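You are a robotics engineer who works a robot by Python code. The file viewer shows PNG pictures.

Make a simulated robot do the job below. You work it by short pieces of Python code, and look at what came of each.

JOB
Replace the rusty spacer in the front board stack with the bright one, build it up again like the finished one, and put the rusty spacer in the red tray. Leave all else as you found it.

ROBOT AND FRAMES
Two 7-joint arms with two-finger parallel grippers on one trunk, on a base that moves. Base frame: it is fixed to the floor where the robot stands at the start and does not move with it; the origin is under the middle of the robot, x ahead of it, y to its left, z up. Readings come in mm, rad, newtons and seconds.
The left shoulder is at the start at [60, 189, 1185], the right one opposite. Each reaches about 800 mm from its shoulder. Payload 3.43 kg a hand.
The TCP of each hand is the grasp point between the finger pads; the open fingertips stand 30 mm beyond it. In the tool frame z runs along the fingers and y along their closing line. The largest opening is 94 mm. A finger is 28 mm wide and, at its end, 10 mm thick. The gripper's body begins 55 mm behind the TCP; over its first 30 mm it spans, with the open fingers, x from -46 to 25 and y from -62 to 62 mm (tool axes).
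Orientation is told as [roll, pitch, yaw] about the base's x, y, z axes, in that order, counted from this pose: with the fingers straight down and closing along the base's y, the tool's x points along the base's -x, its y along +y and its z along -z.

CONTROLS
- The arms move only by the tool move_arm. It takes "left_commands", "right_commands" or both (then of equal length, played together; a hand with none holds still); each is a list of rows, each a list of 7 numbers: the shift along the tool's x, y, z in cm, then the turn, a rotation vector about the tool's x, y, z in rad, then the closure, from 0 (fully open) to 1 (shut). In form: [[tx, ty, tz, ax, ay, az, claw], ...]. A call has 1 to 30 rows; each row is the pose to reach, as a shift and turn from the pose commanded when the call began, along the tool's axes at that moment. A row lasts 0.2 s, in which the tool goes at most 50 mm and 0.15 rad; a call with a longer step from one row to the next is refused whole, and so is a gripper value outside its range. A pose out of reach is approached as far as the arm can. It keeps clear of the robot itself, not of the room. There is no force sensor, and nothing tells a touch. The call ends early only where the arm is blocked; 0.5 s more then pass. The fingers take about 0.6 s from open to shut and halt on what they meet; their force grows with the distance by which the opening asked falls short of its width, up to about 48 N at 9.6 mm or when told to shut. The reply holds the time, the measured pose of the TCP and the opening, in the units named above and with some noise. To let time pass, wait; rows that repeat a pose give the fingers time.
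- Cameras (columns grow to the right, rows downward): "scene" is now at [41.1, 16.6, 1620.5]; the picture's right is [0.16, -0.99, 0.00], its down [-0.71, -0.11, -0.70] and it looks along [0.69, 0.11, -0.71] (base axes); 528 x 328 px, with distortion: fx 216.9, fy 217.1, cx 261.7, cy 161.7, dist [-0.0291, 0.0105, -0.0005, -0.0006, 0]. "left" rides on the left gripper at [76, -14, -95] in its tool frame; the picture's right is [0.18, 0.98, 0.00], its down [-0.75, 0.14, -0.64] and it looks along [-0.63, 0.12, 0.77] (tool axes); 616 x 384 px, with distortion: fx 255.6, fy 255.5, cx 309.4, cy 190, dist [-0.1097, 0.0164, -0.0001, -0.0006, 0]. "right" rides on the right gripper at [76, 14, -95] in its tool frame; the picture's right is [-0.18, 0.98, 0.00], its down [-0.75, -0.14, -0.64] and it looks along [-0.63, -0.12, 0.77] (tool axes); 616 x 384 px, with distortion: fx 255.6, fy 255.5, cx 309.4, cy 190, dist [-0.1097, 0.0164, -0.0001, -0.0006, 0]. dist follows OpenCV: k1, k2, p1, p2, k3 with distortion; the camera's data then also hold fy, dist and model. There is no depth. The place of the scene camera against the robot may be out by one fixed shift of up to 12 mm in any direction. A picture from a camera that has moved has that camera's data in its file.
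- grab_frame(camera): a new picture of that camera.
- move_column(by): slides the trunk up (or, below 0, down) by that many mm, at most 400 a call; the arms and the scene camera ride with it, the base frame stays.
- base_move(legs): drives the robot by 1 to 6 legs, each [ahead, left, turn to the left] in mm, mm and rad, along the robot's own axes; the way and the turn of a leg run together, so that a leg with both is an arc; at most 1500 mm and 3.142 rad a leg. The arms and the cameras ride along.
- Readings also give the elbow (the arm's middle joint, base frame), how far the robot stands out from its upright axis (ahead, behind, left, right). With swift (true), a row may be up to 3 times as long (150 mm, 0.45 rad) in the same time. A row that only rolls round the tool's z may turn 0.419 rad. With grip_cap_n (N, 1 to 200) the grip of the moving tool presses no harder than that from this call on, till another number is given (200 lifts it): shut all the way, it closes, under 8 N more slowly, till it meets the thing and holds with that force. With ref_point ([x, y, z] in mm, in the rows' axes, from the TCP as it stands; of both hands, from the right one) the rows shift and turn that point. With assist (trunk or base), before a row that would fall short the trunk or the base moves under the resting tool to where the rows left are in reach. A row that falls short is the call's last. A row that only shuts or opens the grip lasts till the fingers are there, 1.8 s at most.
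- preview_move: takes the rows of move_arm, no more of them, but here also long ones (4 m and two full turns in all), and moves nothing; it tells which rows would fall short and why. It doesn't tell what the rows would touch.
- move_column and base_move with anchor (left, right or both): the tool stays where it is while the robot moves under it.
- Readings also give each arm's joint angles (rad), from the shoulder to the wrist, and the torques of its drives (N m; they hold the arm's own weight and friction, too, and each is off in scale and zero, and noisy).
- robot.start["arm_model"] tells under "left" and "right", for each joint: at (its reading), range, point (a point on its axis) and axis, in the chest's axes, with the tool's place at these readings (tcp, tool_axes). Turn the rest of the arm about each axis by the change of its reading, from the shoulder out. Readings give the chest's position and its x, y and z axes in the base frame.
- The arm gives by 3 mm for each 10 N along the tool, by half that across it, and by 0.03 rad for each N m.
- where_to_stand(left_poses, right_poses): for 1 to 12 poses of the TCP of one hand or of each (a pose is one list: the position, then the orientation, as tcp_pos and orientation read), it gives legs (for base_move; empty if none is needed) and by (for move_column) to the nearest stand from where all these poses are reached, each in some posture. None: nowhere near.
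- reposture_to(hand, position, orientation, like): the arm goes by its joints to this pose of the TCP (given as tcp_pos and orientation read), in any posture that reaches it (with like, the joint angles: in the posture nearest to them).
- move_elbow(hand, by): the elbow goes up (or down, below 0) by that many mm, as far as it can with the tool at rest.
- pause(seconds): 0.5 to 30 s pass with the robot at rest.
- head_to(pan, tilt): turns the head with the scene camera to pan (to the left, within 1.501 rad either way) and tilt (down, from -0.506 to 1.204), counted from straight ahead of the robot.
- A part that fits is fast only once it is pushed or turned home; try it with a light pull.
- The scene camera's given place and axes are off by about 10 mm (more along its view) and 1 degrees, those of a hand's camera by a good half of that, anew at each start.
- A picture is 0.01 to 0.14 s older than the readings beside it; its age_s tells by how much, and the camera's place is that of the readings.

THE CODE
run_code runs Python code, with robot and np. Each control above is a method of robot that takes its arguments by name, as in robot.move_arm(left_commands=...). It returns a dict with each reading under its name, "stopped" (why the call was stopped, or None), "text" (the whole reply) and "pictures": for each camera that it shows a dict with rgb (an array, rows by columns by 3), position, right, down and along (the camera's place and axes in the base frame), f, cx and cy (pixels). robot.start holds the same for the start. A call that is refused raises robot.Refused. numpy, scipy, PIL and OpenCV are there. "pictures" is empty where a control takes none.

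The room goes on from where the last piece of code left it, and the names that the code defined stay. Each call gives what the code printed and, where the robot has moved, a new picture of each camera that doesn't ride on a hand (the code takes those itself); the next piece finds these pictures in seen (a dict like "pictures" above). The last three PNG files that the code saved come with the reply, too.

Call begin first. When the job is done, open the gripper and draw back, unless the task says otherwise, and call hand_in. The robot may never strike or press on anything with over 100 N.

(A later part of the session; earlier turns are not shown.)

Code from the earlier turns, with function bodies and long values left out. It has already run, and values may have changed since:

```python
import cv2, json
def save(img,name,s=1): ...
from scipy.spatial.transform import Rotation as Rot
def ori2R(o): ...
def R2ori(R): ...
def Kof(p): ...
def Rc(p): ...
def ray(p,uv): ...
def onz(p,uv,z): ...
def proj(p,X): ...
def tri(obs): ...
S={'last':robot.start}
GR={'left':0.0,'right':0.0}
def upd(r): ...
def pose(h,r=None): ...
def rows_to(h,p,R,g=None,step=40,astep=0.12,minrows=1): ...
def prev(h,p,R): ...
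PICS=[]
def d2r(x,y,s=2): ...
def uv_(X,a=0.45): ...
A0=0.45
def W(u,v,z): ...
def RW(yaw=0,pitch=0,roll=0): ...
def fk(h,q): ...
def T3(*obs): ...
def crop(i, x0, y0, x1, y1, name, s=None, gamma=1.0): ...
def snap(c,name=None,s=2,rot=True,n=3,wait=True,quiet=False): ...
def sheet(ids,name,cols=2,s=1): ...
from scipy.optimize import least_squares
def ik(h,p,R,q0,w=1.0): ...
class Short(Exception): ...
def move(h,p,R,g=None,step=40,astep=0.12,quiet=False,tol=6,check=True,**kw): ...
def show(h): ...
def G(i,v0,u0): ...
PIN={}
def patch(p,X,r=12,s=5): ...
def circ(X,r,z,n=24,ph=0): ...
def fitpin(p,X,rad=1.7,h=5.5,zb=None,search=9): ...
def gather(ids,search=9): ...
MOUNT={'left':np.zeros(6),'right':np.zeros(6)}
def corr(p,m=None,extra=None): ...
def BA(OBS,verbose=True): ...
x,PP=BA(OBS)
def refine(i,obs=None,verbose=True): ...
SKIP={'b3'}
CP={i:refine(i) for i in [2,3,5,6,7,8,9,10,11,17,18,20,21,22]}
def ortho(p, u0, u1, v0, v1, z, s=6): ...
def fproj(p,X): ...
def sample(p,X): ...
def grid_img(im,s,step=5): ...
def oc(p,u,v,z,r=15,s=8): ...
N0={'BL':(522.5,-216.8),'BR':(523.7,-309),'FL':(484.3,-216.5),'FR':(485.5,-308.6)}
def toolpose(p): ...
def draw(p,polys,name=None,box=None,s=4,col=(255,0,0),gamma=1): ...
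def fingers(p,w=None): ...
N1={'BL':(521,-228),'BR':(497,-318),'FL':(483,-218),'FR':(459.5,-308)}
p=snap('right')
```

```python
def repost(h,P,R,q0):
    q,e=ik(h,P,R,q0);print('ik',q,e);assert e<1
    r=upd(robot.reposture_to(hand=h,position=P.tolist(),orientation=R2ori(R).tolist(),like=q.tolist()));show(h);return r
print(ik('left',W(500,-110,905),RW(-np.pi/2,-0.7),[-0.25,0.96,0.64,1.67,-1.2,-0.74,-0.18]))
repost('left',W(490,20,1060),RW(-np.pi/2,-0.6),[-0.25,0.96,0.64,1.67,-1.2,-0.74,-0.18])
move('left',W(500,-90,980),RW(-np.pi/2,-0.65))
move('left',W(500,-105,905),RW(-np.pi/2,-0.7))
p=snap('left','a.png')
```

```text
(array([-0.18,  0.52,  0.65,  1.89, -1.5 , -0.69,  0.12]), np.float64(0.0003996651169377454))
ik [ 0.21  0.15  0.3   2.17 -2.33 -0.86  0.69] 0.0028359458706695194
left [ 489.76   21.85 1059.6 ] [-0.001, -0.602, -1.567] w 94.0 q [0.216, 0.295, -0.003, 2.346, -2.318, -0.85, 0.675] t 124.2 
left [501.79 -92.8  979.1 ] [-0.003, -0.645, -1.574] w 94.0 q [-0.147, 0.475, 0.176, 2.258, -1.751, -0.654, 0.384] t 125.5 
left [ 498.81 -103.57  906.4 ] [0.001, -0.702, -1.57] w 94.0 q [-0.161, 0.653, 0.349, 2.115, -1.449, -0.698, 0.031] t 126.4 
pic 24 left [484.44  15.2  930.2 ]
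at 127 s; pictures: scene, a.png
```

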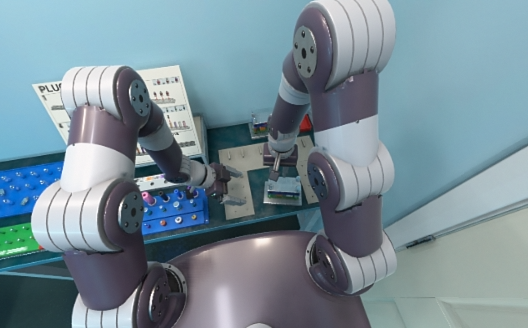

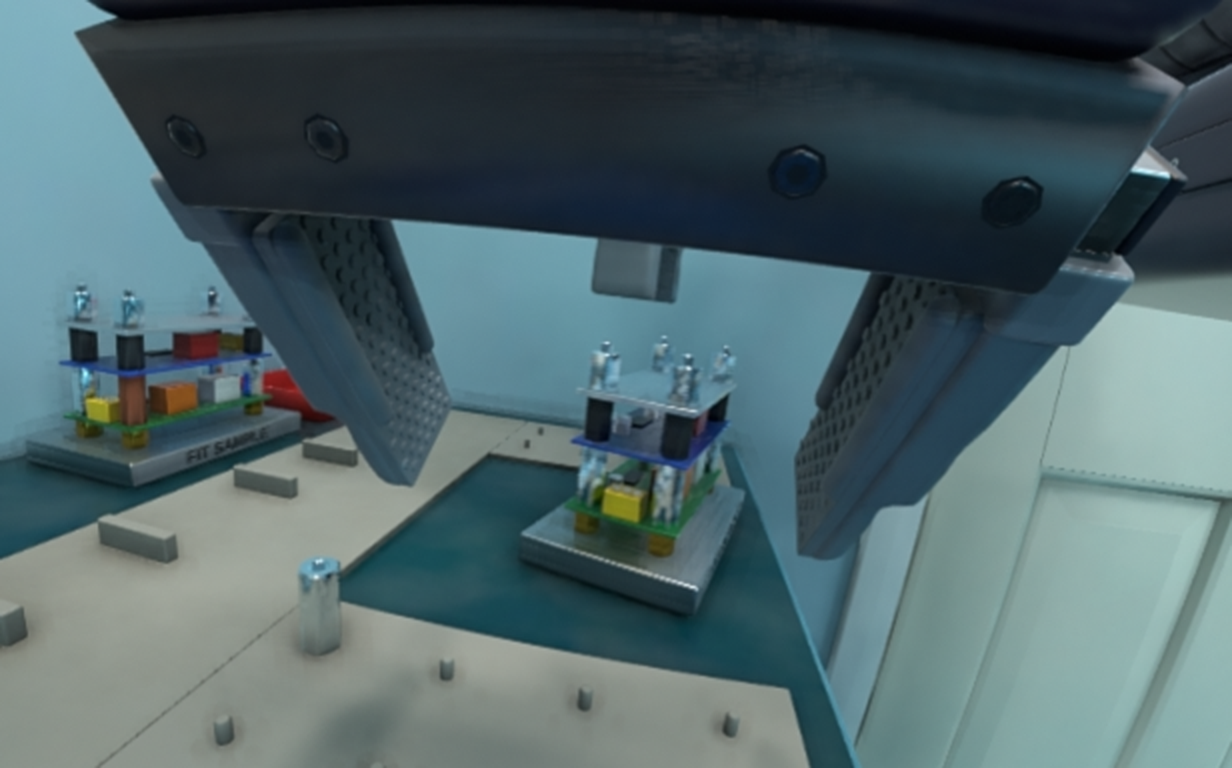

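```python
def rel(h,d=(0,0,0),rv=(0,0,0),g=None,n=1,hold=0,**kw):
    # d: mm in W axes (u,v,z); rv: rotation vector in W axes
    X,Rm=pose(h);g=GR[h] if g is None else g;GR[h]=g
    Rw=Rot.from_euler('z',A0).as_matrix();dt=Rm.T@Rw@np.array(d,float);rt=Rm.T@Rw@np.array(rv,float)
    rows=[[*map(float,dt*k/n/10),*map(float,rt*k/n),float(g)] for k in range(1,n+1)];rows+=rows[-1:]*hold
    r=upd(robot.move_arm(**{h+'_commands':rows},**kw))
    if r['stopped'] or 'out of reach' in r['text']: raise Short(r['text'])
    return r
def fine(h,P,R,tol=0.35,atol=0.003,it=6,quiet=False):
    for k in range(it):
        X,Rm=pose(h);e=P-X;ea=Rot.from_matrix(R@Rm.T).as_rotvec()
        if np.linalg.norm(e)<tol and np.linalg.norm(ea)<atol: break
        rel(h,uv_(e)*0.8,uv_(ea)*0.8,hold=1)
    if not quiet: print('fine',k,end=' ');show(h)
def gw(w): return 1-w/94.
move('right',W(520.3,-228.3,945),RW(-0.3),g=gw(24));fine('right',W(520.3,-228.3,945),RW(-0.3))
p=snap('right');q=refine(p['id']);save(np.hstack([oc(q,*N1[k],899.5) for k in ('BL','FL')]),'a.png')
save(p['rgb'][::-1,::-1].copy(),'b.png',2)
p=snap('left');crop(p['id'],500,230,800,530,'c.png')
```

```text
right [ 522.99 -230.09  941.4 ] [0.0, 0.0, -0.299] w 24.1 q [-0.232, 0.705, -0.236, 2.393, 0.005, 0.276, 0.543] t 127.9 
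fine 5 right [ 519.84 -228.79  945.5 ] [-0.005, -0.002, -0.3] w 24.1 q [-0.241, 0.695, -0.23, 2.402, -0.017, 0.276, 0.574] t 131.4 
pic 25 right [ 450.28 -192.08 1039.  ]
pic 25 pins 5 rms 0.11 dx [-0.18  0.04  0.23] mrad [-1.14 -0.38  1.49]
pic 26 left [484.26  15.29 930.2 ]
at 132 s; pictures: scene, a.png, b.png, c.png
```

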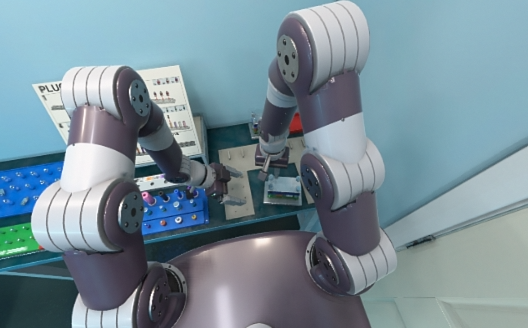

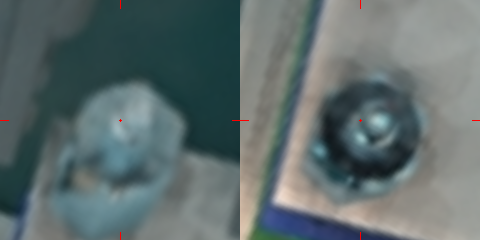

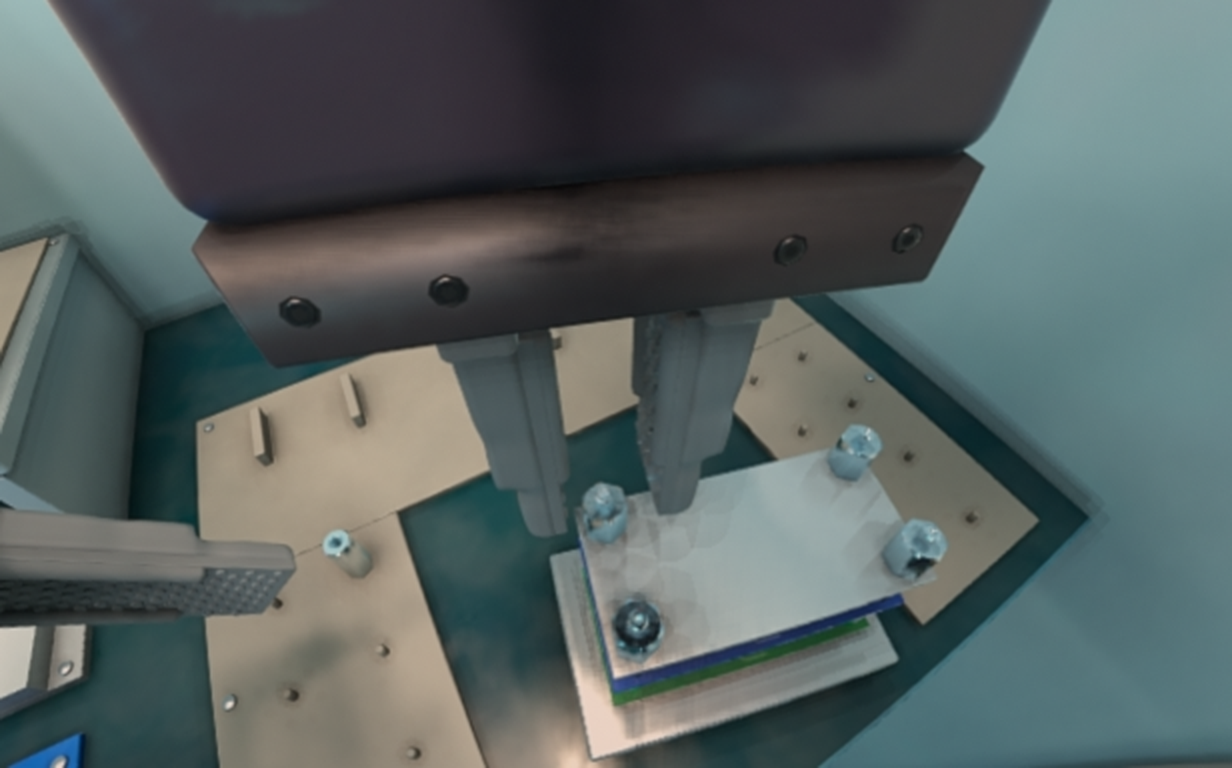

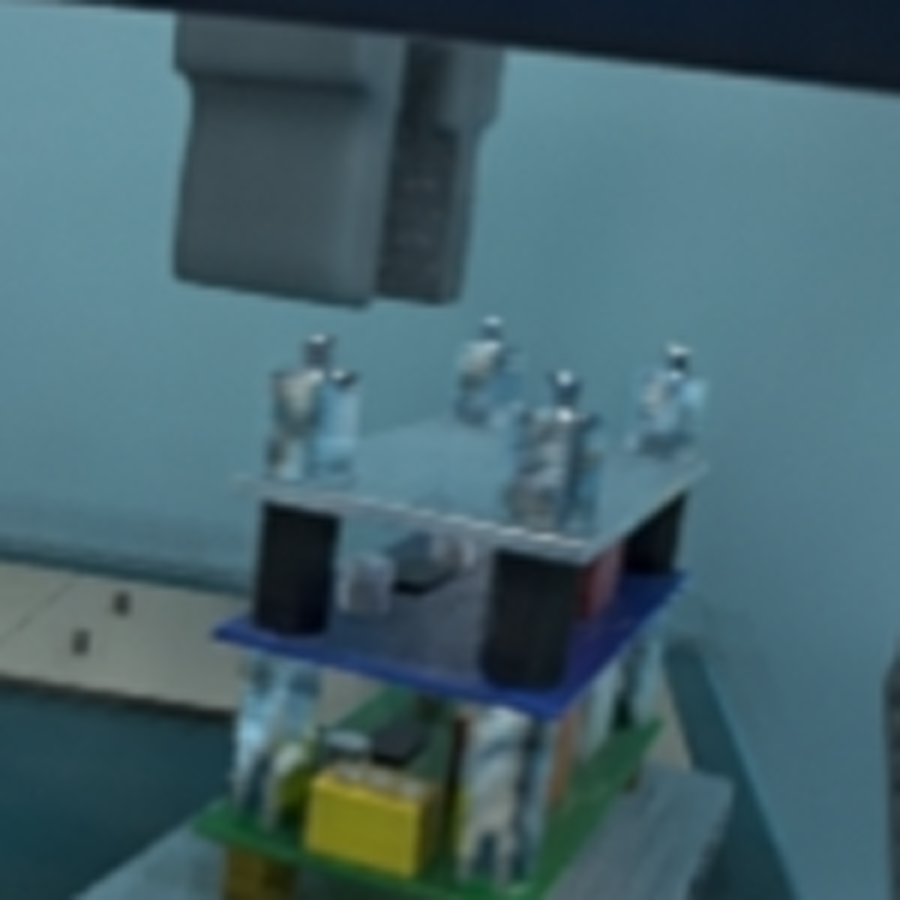

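```python
rel('right',(0,0,-27),n=4,hold=1);show('right')
p1=snap('left')
rel('right',g=1.0,grip_cap_n=12);show('right')
p2=snap('left');print(S['last']['right_joint torques'])
rel('right',(0,0,3),n=2,hold=1);show('right')
p3=snap('left');print(S['last']['right_joint torques'])
def multi(ids,box,name,s=4,gamma=.8,cols=None):
    x0,y0,x1,y1=[b//2 for b in box]
    ims=[cv2.resize((255*(PICS[i]['rgb'][::-1,::-1][y0:y1,x0:x1]/255.)**gamma).astype(np.uint8),None,fx=s,fy=s,interpolation=cv2.INTER_CUBIC) for i in ids]
    cols=cols or len(ims)
    while len(ims)%cols: ims.append(np.zeros_like(ims[0]))
    save(np.vstack([np.hstack(ims[k:k+cols]) for k in range(0,len(ims),cols)]),name)
multi([p1['id'],p2['id'],p3['id']],(510,280,760,620),'a.png')
```

```text
right [ 518.12 -227.29  917.5 ] [0.003, 0.001, -0.301] w 24.1 q [-0.241, 0.763, -0.195, 2.381, 0.014, 0.192, 0.545] t 133.8 
pic 27 left [484.26  15.29 930.2 ]
right [ 516.53 -229.19  918.5 ] [-0.001, -0.002, -0.297] w 13.4 q [-0.243, 0.759, -0.195, 2.382, -0.009, 0.19, 0.562] t 135.7 
pic 28 left [484.52  15.83 931.1 ]
[-1.63, -11.82, -6.29, -2.54, 0.06, -0.22, 0.15]
right [ 516.53 -229.19  918.6 ] [-0.001, -0.002, -0.295] w 13.4 q [-0.243, 0.757, -0.194, 2.384, -0.005, 0.19, 0.557] t 136.9 
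pic 29 left [484.74  16.28 931.1 ]
[-0.72, -13.67, -7.29, -2.88, 0.15, -0.1, 0.03]
at 137 s; pictures: scene, a.png
```

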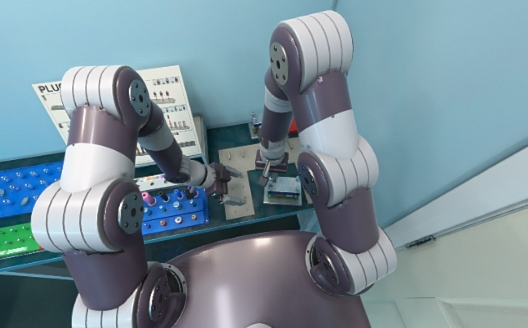

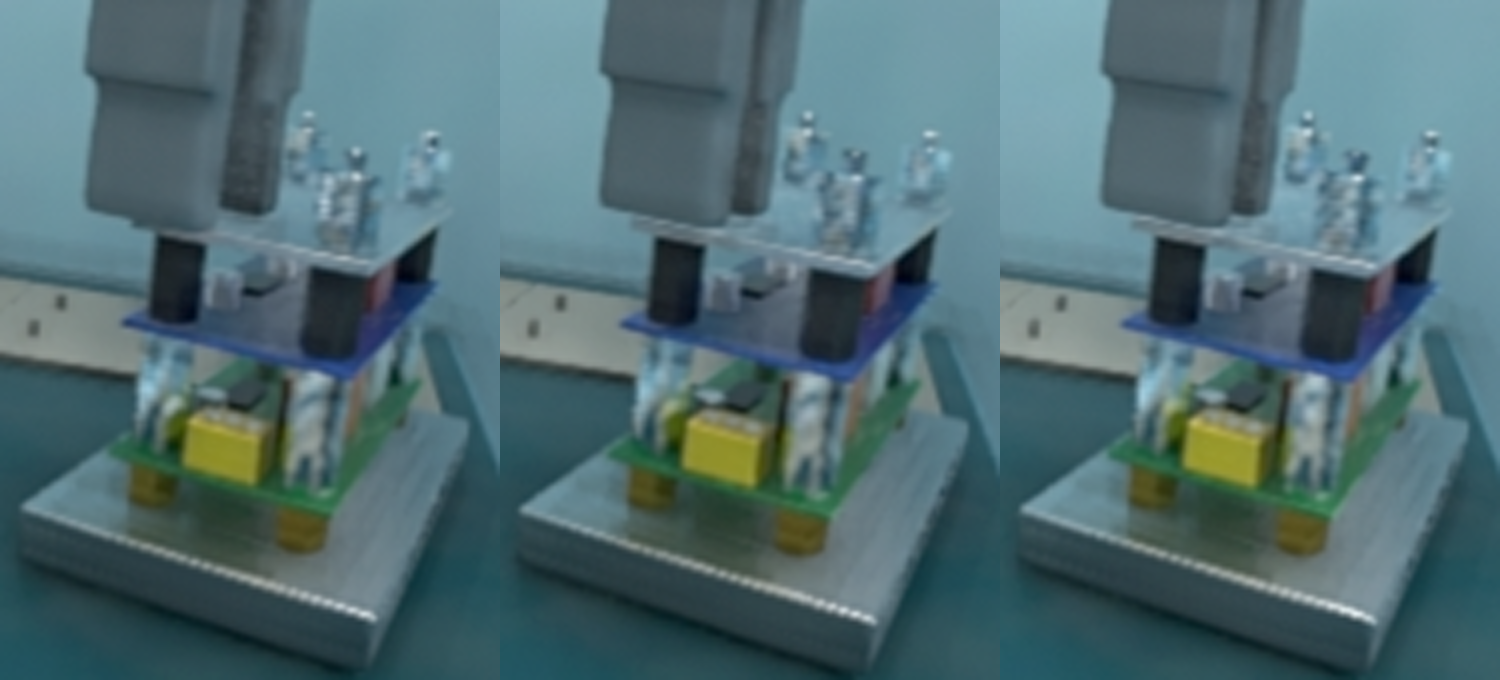

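```python
rel('right',(0,0,-3),n=2,hold=1);show('right')
rel('right',g=1.0,grip_cap_n=30,hold=2);show('right');print(S['last']['right_joint torques'])
p1=snap('left');r1=snap('right')
rel('right',rv=(0,0,0.28),n=7,hold=1);show('right');print(S['last']['right_joint torques'])
p2=snap('left');r2=snap('right')
multi([p1['id'],p2['id']],(500,280,780,640),'a.png')
sheet([r1['id'],r2['id']],'b.png')
```

```text
right [ 516.53 -229.19  918.6 ] [-0.001, 0.0, -0.295] w 13.4 q [-0.241, 0.761, -0.194, 2.379, 0.0, 0.194, 0.55] t 138.1 
right [ 516.53 -229.19  918.5 ] [-0.001, -0.0, -0.297] w 13.4 q [-0.241, 0.761, -0.194, 2.379, 0.0, 0.195, 0.55] t 138.8 
[-0.23, -11.34, -6.44, -3.71, 0.13, -0.6, 0.29]
pic 30 left [484.33  16.36 931.1 ]
pic 31 right [ 448.71 -191.65 1013.3 ]
right [ 518.58 -228.4   917.2 ] [0.001, 0.0, -0.023] w 14.1 q [-0.237, 0.756, -0.183, 2.372, 0.002, 0.194, 0.274] t 141.7 
[-0.54, -10.22, -4.85, -1.95, -0.35, -0.11, -0.29]
pic 32 left [484.52  15.6  930.6 ]
pic 33 right [ 441.7  -212.59 1013.2 ]
at 143 s; pictures: scene, a.png, b.png
```

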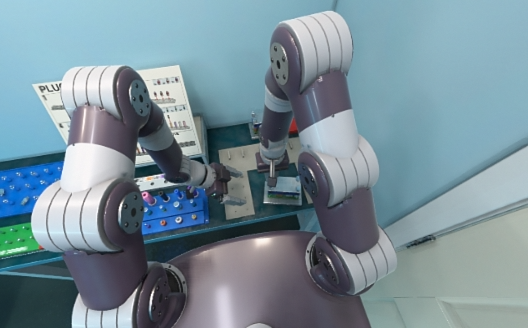

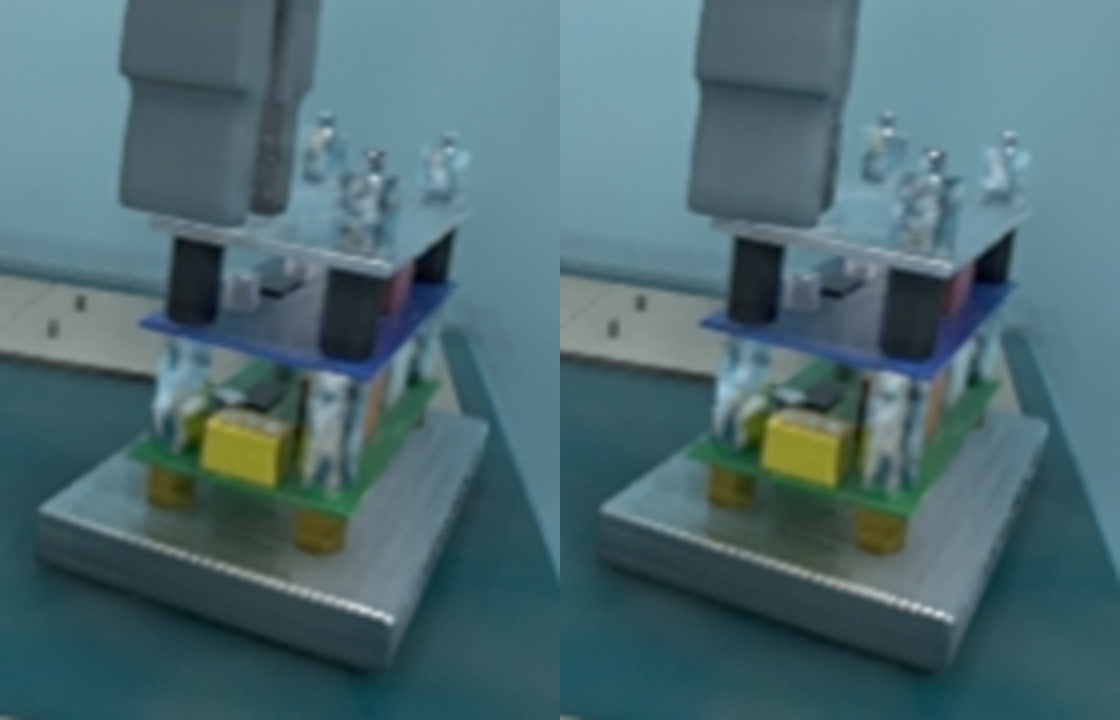

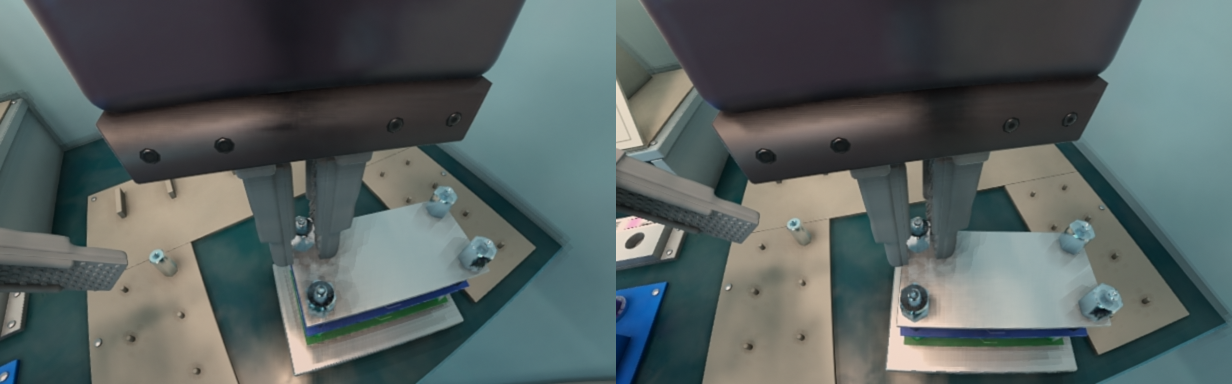

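```python
rel('right',rv=(0,0,-0.2),n=4,hold=1);show('right');print(S['last']['right_joint torques'])
rel('right',g=1.0,grip_cap_n=200,hold=2);show('right');print(S['last']['right_joint torques'])
p1=snap('left');r1=snap('right')
for k in range(5):
    rel('right',rv=(0,0,0.06),n=2,hold=1);show('right');print(S['last']['right_joint torques'])
p2=snap('left');r2=snap('right')
multi([p1['id'],p2['id']],(500,280,780,640),'a.png')
sheet([r1['id'],r2['id']],'b.png')
```

```text
right [ 518.58 -228.4   917.  ] [0.0, 0.002, -0.224] w 13.1 q [-0.237, 0.752, -0.175, 2.37, 0.002, 0.192, 0.476] t 144.1 
[-0.17, -10.93, -4.84, -1.59, -0.21, 0.07, -0.18]
right [ 518.58 -228.4   917.  ] [-0.0, -0.001, -0.226] w 13.0 q [-0.237, 0.752, -0.175, 2.37, 0.002, 0.192, 0.478] t 144.8 
[-0.45, -10.6, -5.11, -1.43, -0.36, 0.27, -0.44]
pic 34 left [484.66  15.65 930.6 ]
pic 35 right [ 447.49 -197.39 1013.  ]
right [ 518.8 -228.4  916.9] [0.0, 0.0, -0.18] w 13.4 q [-0.237, 0.75, -0.173, 2.368, 0.005, 0.194, 0.426] t 146.5 
[-0.5, -10.52, -4.67, -1.25, -0.72, 0.39, -0.62]
right [ 518.89 -228.44  916.9 ] [-0.001, 0.003, -0.113] w 13.7 q [-0.237, 0.75, -0.169, 2.365, 0.005, 0.197, 0.361] t 147.2 
[-0.4, -10.61, -4.52, -1.34, -0.78, 0.4, -0.57]
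right [ 518.8 -228.4  916.9] [-0.001, -0.003, -0.051] w 14.3 q [-0.239, 0.747, -0.166, 2.368, -0.003, 0.188, 0.309] t 148.0 
[-0.55, -11.0, -5.23, -1.58, -0.51, 0.37, -0.52]
right [ 519.03 -228.4   916.9 ] [0.001, 0.002, 0.008] w 14.3 q [-0.237, 0.75, -0.166, 2.36, 0.002, 0.199, 0.243] t 148.7 
[-0.71, -10.57, -5.56, -2.8, -0.71, -0.2, -0.35]
right [ 519.2  -228.26  918.6 ] [0.0, 0.001, 0.071] w 14.3 q [-0.239, 0.749, -0.164, 2.358, -0.002, 0.195, 0.185] t 149.3 
[-0.92, -9.41, -5.01, -2.3, -0.63, -0.1, -0.33]
pic 36 left [484.44  15.42 930.6 ]
pic 37 right [ 441.22 -219.8  1012.2 ]
at 150 s; pictures: scene, a.png, b.png
```

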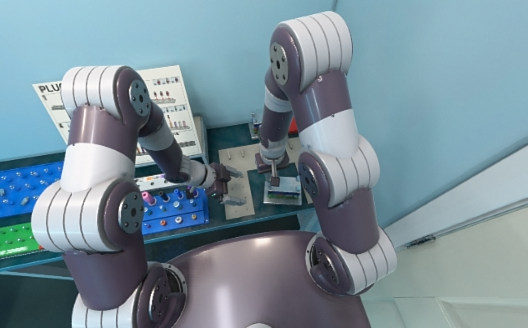

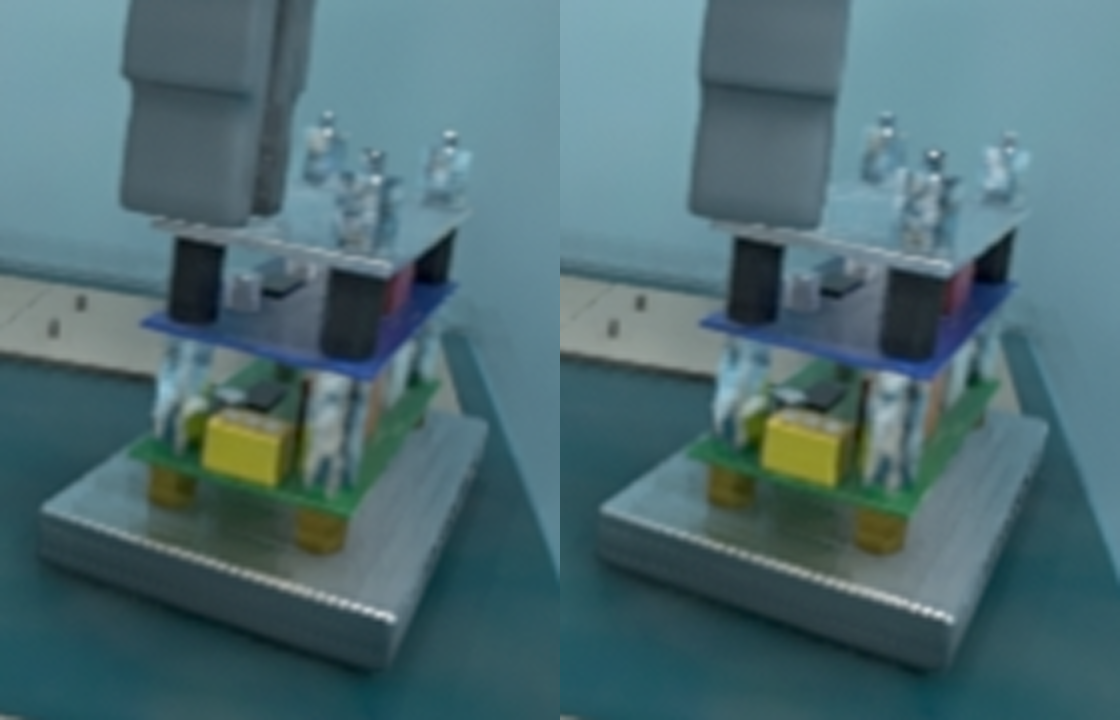

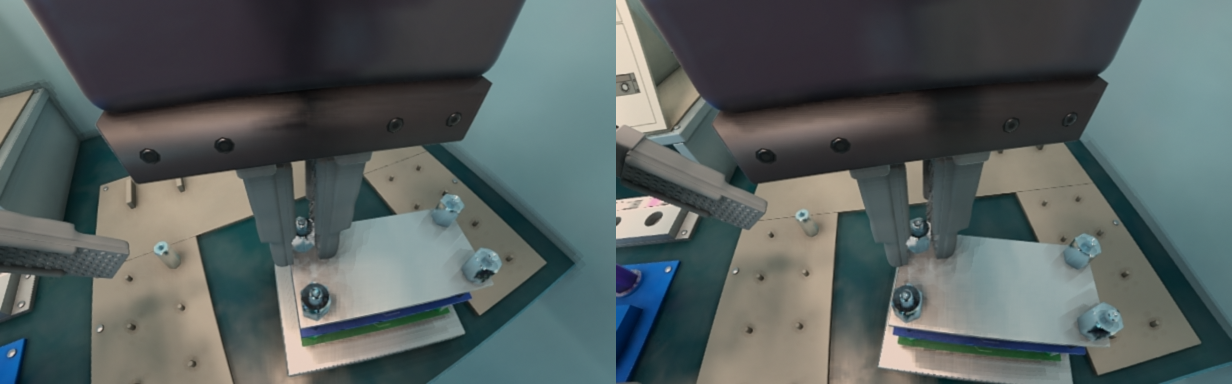

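```python
rel('right',g=gw(26),hold=2);show('right')
rel('right',(0,0,40),n=3)
move('right',W(565,-240,950),RW(0),g=0.0)
p=snap('right');q=refine(p['id'])
move('right',W(540,-290,950),RW(-0.5))
p2=snap('right');q2=refine(p2['id'])
N1={'BL':(519.3,-229.2),'BR':(495.5,-317.8),'FL':(481.7,-219.2),'FR':(458.2,-308.2)}
q25=refine(25)
save(np.vstack([np.hstack([oc(c,*N1[k],899.5) for k in N1]) for c in (CP[20],q25,q,q2)]),'a.png')
```

```text
right [ 517.96 -229.22  916.5 ] [0.0, 0.002, 0.076] w 26.4 q [-0.237, 0.752, -0.162, 2.358, -0.002, 0.195, 0.178] t 151.3 
right [ 567.49 -240.26  952.2 ] [-0.0, -0.001, -0.002] w 93.8 q [-0.175, 0.733, -0.215, 2.208, -0.002, 0.412, 0.19] t 153.4 
pic 38 right [ 491.21 -225.51 1045.8 ]
pic 38 pins 4 rms 0.14 dx [-0.23  0.09  0.02] mrad [-1.48 -1.89  0.02]
right [ 538.37 -289.27  948.7 ] [0.001, 0.001, -0.493] w 93.8 q [-0.038, 0.661, -0.162, 2.327, 0.007, 0.316, 0.541] t 155.4 
pic 39 right [ 478.05 -240.81 1043.9 ]
pic 39 pins 5 rms 0.19 dx [-0.04 -0.19 -0.06] mrad [ 0.39 -1.2   1.32]
pic 25 pins 5 rms 0.11 dx [-0.18  0.04  0.23] mrad [-1.14 -0.38  1.49]
at 156 s; pictures: scene, a.png
```

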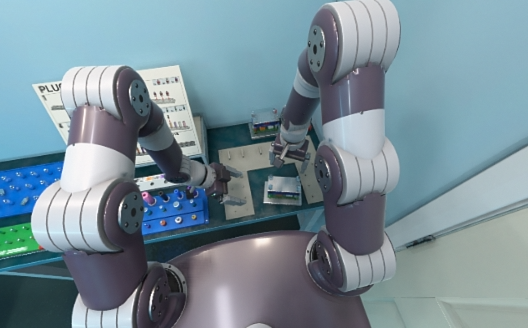

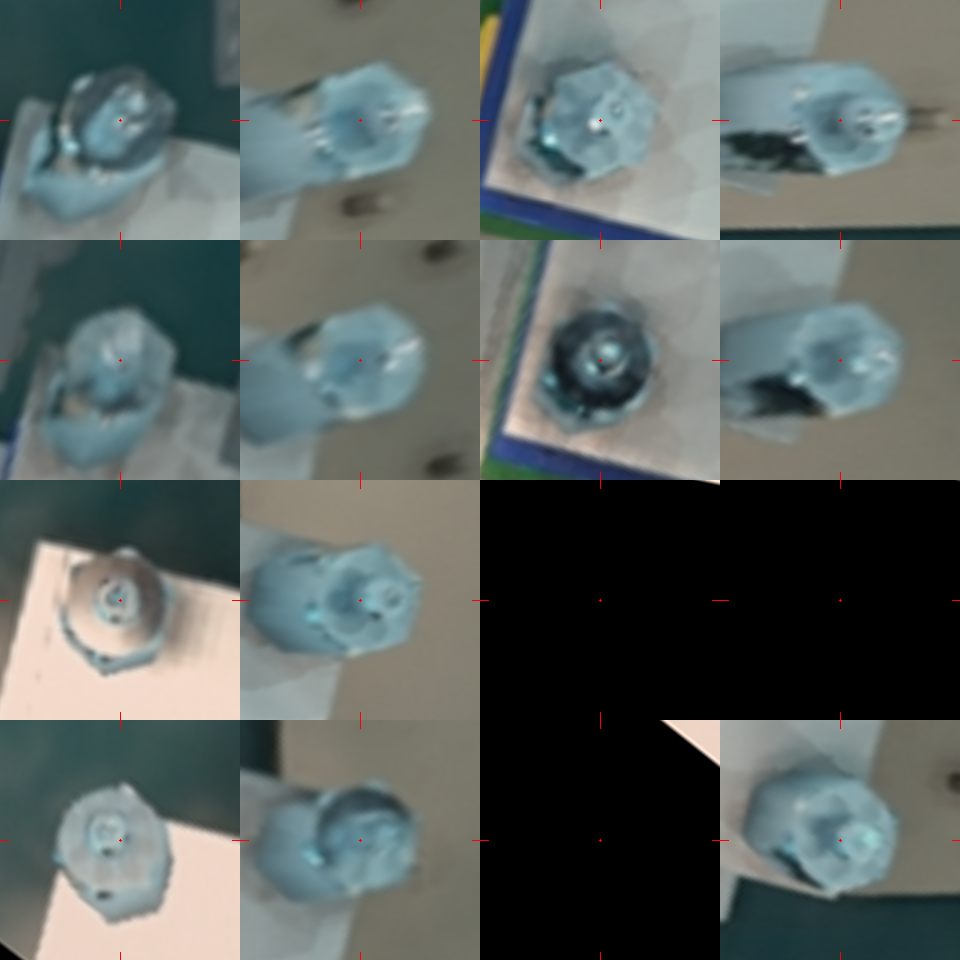

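```python
c0=np.mean([N0[k] for k in N0],0);c1=np.mean([N1[k] for k in N1],0)
def yawof(N): 
    d=np.array(N['BL'])+N['FL']-np.array(N['BR'])-N['FR'];return np.arctan2(-d[0],d[1])
y0,y1=yawof(N0),yawof(N1);print(c0,y0,c1,y1)
move('right',W(*c1,955),RW(y1+np.pi/2),g=gw(75));fine('right',W(*c1,955),RW(y1+np.pi/2),it=2)
move('right',W(*c1,882),RW(y1+np.pi/2),step=15);fine('right',W(*c1,882),RW(y1+np.pi/2),it=2)
p1=snap('left','a.png');r1=snap('right','b.png')
```

```text
[ 504.   -262.73] 0.013021510312979061 [ 488.68 -268.6 ] -0.2602869564570879
right [ 488.91 -270.04  954.8 ] [0.002, 0.005, 1.31] w 75.2 q [-0.122, 0.524, -0.066, 2.461, -0.012, 0.229, -1.161] t 159.4 
fine 1 right [ 487.98 -266.93  955.  ] [-0.003, 0.003, 1.311] w 75.2 q [-0.131, 0.525, -0.065, 2.461, -0.024, 0.218, -1.14] t 160.4 
right [ 489.94 -270.21  881.4 ] [0.005, 0.003, 1.31] w 75.2 q [-0.119, 0.71, 0.068, 2.356, -0.115, 0.012, -1.058] t 161.8 
fine 1 right [ 487.44 -266.66  881.2 ] [0.0, -0.003, 1.311] w 75.2 q [-0.126, 0.691, 0.101, 2.351, -0.113, -0.003, -1.056] t 162.7 
pic 40 left [484.62  15.11 930.7 ]
pic 41 right [ 454.87 -338.67  975.9 ]
at 164 s; pictures: scene, a.png, b.png
```

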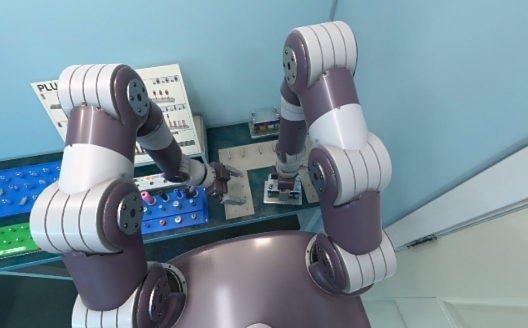

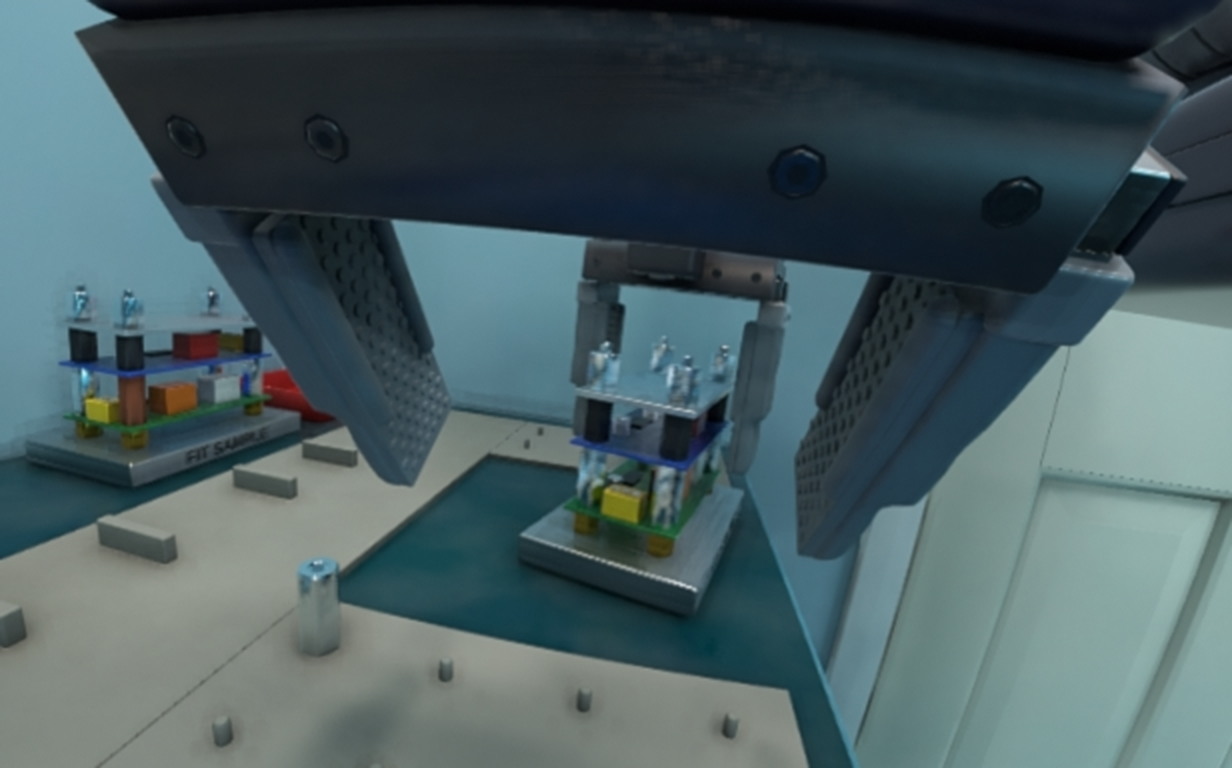

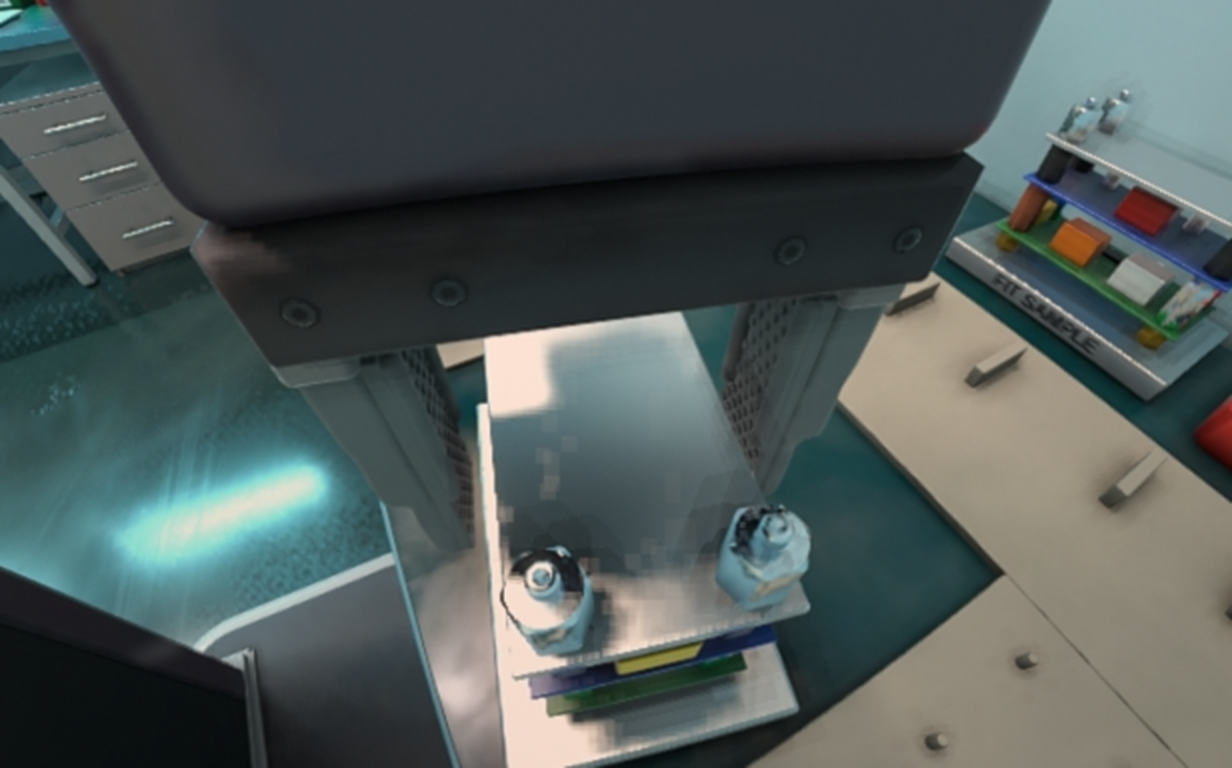

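```python
print(S['last']['right_joint torques'])
rel('right',g=1.0,grip_cap_n=45,hold=2);show('right');print(S['last']['right_joint torques'])
p1=snap('left')
for k in range(4):
    rel('right',(0,0,2.5),hold=1);show('right');print(S['last']['right_joint torques'])
p2=snap('left')
multi([p1['id'],p2['id']],(500,280,780,640),'a.png')
```

```text
[-0.82, -11.18, -5.52, -1.3, -0.06, -0.06, 0.0]
right [ 487.83 -269.3   882.  ] [-0.003, -0.002, 1.31] w 60.4 q [-0.124, 0.695, 0.089, 2.361, -0.115, -0.01, -1.056] t 164.7 
[-1.2, -8.2, -2.49, 1.32, -0.02, 0.88, 0.0]
pic 42 left [485.16  14.85 930.2 ]
right [ 487.74 -269.25  882.1 ] [-0.003, -0.002, 1.31] w 60.4 q [-0.126, 0.674, 0.124, 2.344, -0.096, -0.007, -1.073] t 165.7 
[-0.96, -12.49, -5.68, -0.28, -0.01, 0.59, -0.05]
right [ 486.89 -269.18  881.6 ] [-0.003, -0.002, 1.31] w 60.4 q [-0.126, 0.665, 0.138, 2.339, -0.098, -0.009, -1.07] t 166.3 
[-0.71, -14.56, -8.52, -1.51, 0.0, -0.02, -0.03]
right [ 488.8  -268.44  884.2 ] [-0.005, -0.002, 1.31] w 60.4 q [-0.127, 0.656, 0.138, 2.339, -0.103, 0.002, -1.063] t 167.1 
[-1.22, -14.78, -8.78, -1.85, -0.08, 0.02, 0.05]
right [ 487.81 -268.18  891.2 ] [-0.005, -0.001, 1.31] w 60.4 q [-0.127, 0.644, 0.108, 2.36, -0.058, 0.023, -1.11] t 168.0 
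[-0.69, -14.66, -8.71, -2.35, -0.1, 0.01, -0.01]
pic 43 left [485.21  14.49 930.2 ]
at 169 s; pictures: scene, a.png
```

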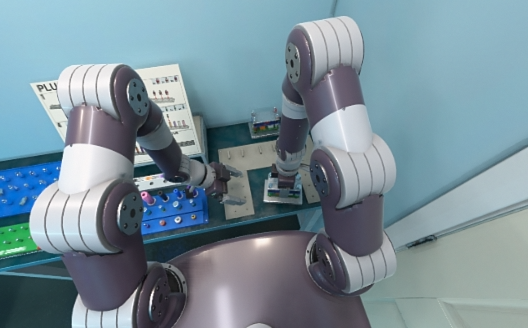

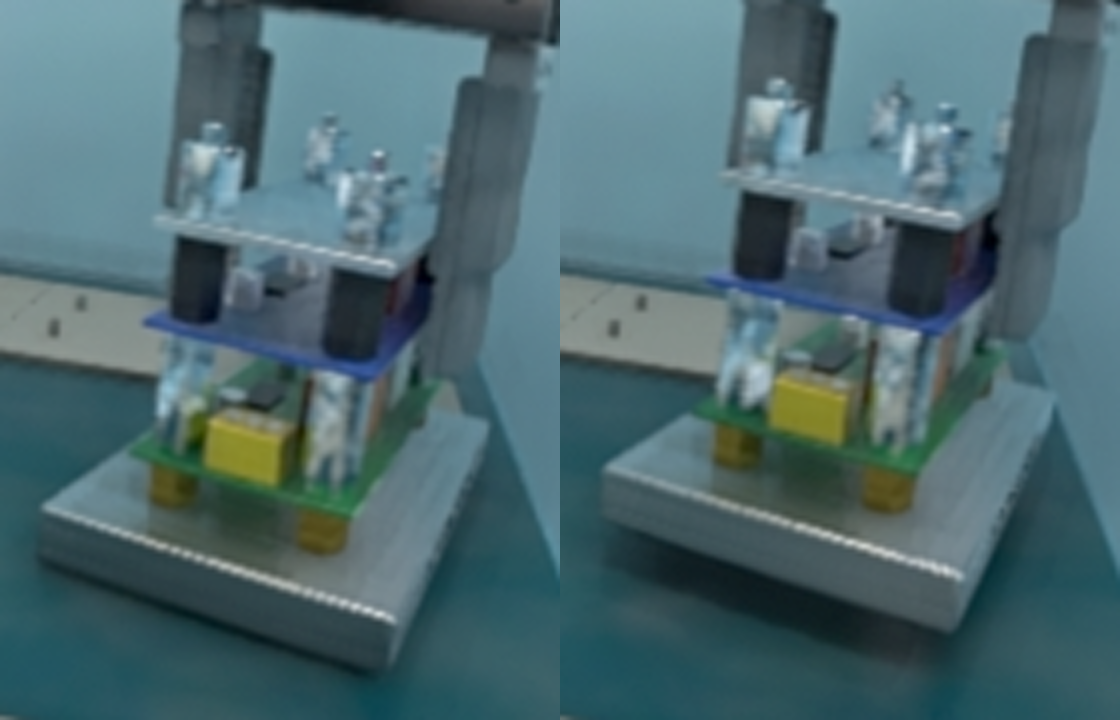

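```python
T=W(503.3,-263.6,890);RT=RW(1.583)
move('right',T,RT,step=5,astep=0.05);fine('right',T,RT,tol=1.0,atol=0.006,it=3)
for k in range(3):
    rel('right',(0,0,-3),hold=1);show('right');print(S['last']['right_joint torques'])
p2=snap('left');crop(p2['id'],440,280,780,660,'a.png')
```

```text
right [ 503.64 -264.61  890.8 ] [-0.002, 0.0, 1.579] w 60.4 q [-0.134, 0.672, 0.082, 2.313, -0.009, 0.07, -1.422] t 170.4 
fine 1 right [ 503.64 -264.39  889.8 ] [0.001, -0.002, 1.588] w 60.4 q [-0.133, 0.675, 0.084, 2.309, 0.003, 0.072, -1.443] t 170.9 
right [ 502.76 -262.3   888.1 ] [0.001, -0.002, 1.588] w 60.4 q [-0.14, 0.681, 0.089, 2.309, 0.005, 0.059, -1.438] t 172.0 
[-0.79, -15.99, -9.18, -2.24, -0.16, -0.02, 0.04]
right [ 503.41 -263.72  885.4 ] [0.001, -0.002, 1.588] w 60.4 q [-0.138, 0.689, 0.093, 2.306, 0.003, 0.052, -1.438] t 172.7 
[-0.68, -16.41, -9.19, -2.16, -0.1, -0.03, 0.03]
right [ 503.14 -263.81  882.8 ] [0.001, -0.002, 1.588] w 60.4 q [-0.138, 0.695, 0.094, 2.302, 0.003, 0.049, -1.44] t 173.1 
[-0.85, -16.21, -9.34, -2.29, -0.1, 0.0, 0.02]
pic 44 left [485.34  14.54 930.1 ]
at 174 s; pictures: scene, a.png
```

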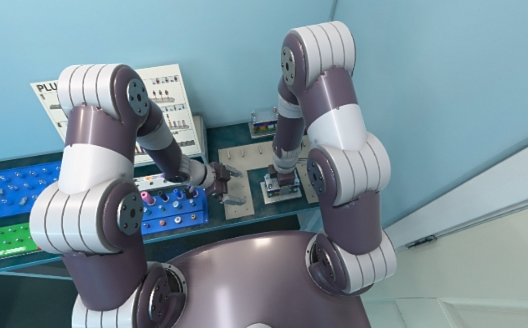

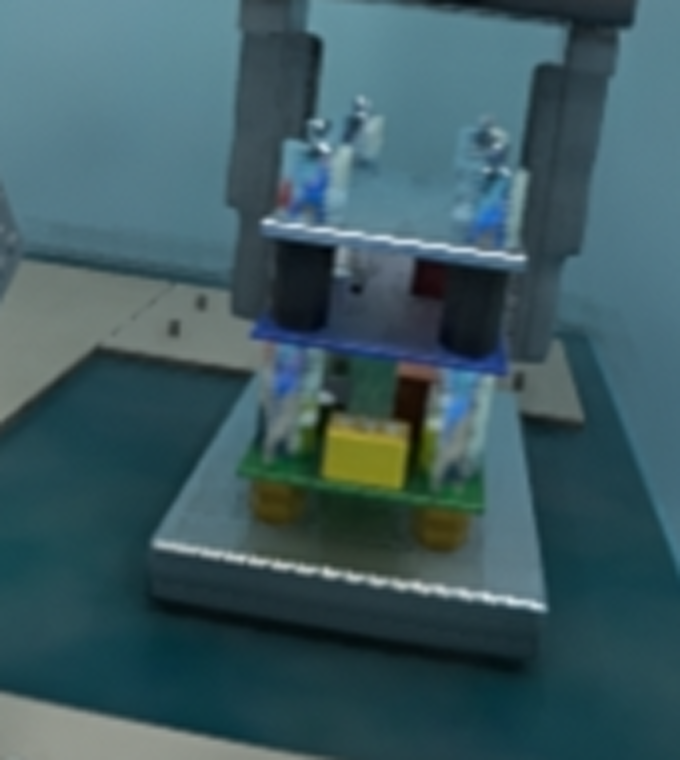

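```python
for k in range(4):
    rel('right',(0,0,-1.2),hold=1);show('right');t=S['last']['right_joint torques'];print(t)
    if t[2]>-6.5: break
rel('right',g=gw(78),hold=2);show('right')
X,Rm=pose('right');move('right',X+[0,0,80],Rm,step=20)
move('right',W(510,-260,960),RW(0),g=0.0)
p=snap('right');q=refine(p['id'])
save(np.vstack([np.hstack([oc(c,*N0[k],899.5) for k in N0]) for c in (CP[5],q)]),'a.png')
```

```text
right [ 501.96 -262.35  882.3 ] [0.001, -0.002, 1.588] w 60.4 q [-0.141, 0.698, 0.096, 2.3, 0.012, 0.044, -1.445] t 174.1 
[-0.87, -15.75, -8.31, -1.3, -0.11, 0.05, -0.03]
right [ 502.   -262.49  882.2 ] [0.003, -0.002, 1.588] w 60.4 q [-0.14, 0.7, 0.096, 2.297, 0.014, 0.047, -1.449] t 174.6 
[-0.63, -14.74, -8.13, -1.72, -0.14, -0.17, 0.11]
right [ 502.   -262.49  882.2 ] [0.003, -0.001, 1.588] w 60.4 q [-0.14, 0.702, 0.096, 2.295, 0.01, 0.049, -1.445] t 175.1 
[-0.24, -13.3, -6.93, -1.75, 0.58, -0.6, -0.2]
right [ 502.   -262.49  882.2 ] [0.002, -0.002, 1.591] w 60.4 q [-0.14, 0.702, 0.096, 2.293, 0.014, 0.051, -1.45] t 175.6 
[-1.17, -10.69, -6.09, -1.79, -0.41, -0.03, 0.25]
right [ 502.36 -262.21  877.2 ] [0.003, 0.0, 1.591] w 77.3 q [-0.138, 0.716, 0.101, 2.283, 0.012, 0.042, -1.45] t 177.2 
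right [ 501.94 -261.01  956.5 ] [0.002, 0.0, 1.591] w 77.3 q [-0.143, 0.478, 0.014, 2.361, 0.002, 0.286, -1.436] t 178.5 
right [ 510.97 -260.71  960.6 ] [-0.001, -0.001, -0.01] w 93.6 q [-0.141, 0.463, 0.045, 2.313, -0.007, 0.318, 0.173] t 181.6 
pic 45 right [ 434.23 -245.07 1054.8 ]
pic 45 pins 6 rms 0.14 dx [-0.07  0.18 -0.03] mrad [-2.89 -3.35 -1.  ]
at 182 s; pictures: scene, a.png
```

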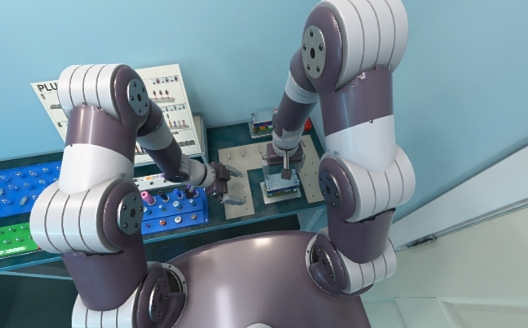

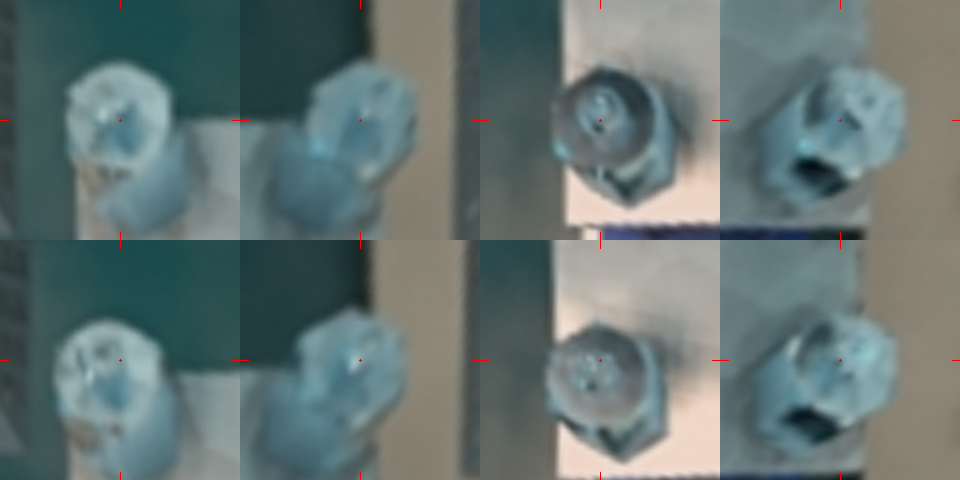

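```python
move('left',W(490,-60,1000),RW(-np.pi/2,-0.6))
move('left',W(480,60,1060),RW(-np.pi/2,-0.5))
move('right',W(560,-300,1000),RW(0))
move('right',W(600,-300,1000),RW(2.6,-0.35))
p=snap('right','a.png')
```

```text
left [ 490.3   -60.04 1001.6 ] [0.004, -0.608, -1.572] w 94.0 q [-0.061, 0.377, 0.12, 2.346, -1.925, -0.654, 0.496] t 183.7 
left [ 479.77   58.88 1058.8 ] [0.002, -0.497, -1.573] w 94.0 q [0.297, 0.246, -0.023, 2.353, -2.489, -0.845, 0.747] t 185.1 
right [ 562.85 -299.76  997.9 ] [0.001, 0.007, 0.003] w 93.6 q [-0.005, 0.487, -0.038, 2.142, 0.003, 0.557, 0.012] t 186.0 
Traceback (most recent call last):
  File "code48", line 5, in <module>
    move('right',W(600,-300,1000),RW(2.6,-0.35))
    ~~~~^^^^^^^^^^^^^^^^^^^^^^^^^^^^^^^^^^^^^^^^
  File "code28", line 10, in move
    if 'every row is in reach' not in t: raise Short('preview: '+t)
                                         ^^^^^^^^^^^^^^^^^^^^^^^^^^
Short: preview: right hand would fall short: row 19, 20, 21, 22 (row 19: joint 6 at its end (1 is at the shoulder); short by 2.0 mm and 0.087 rad; the last pose is in reach with the trunk moved by 50.0 mm; with assist the robot looks for a place from which the rows are in reach)
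at 186 s; pictures: scene
```

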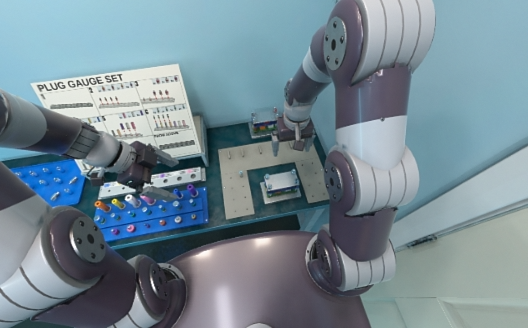

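```python
move('left',W(500,-60,980),RW(-np.pi/2,-0.6))
move('left',W(480,-90,930),RW(-2.1,-0.65))
p=snap('left','a.png')
```

```text
left [501.03 -56.9  979.8 ] [-0.002, -0.6, -1.57] w 94.0 q [-0.056, 0.443, 0.168, 2.272, -1.895, -0.639, 0.445] t 187.4 
left [478.55 -94.01 928.9 ] [0.005, -0.649, -2.103] w 94.0 q [-0.185, 0.677, 0.18, 2.07, -2.155, -0.747, 0.293] t 189.4 
pic 46 left [526.47  15.77 957.9 ]
at 190 s; pictures: scene, a.png
```

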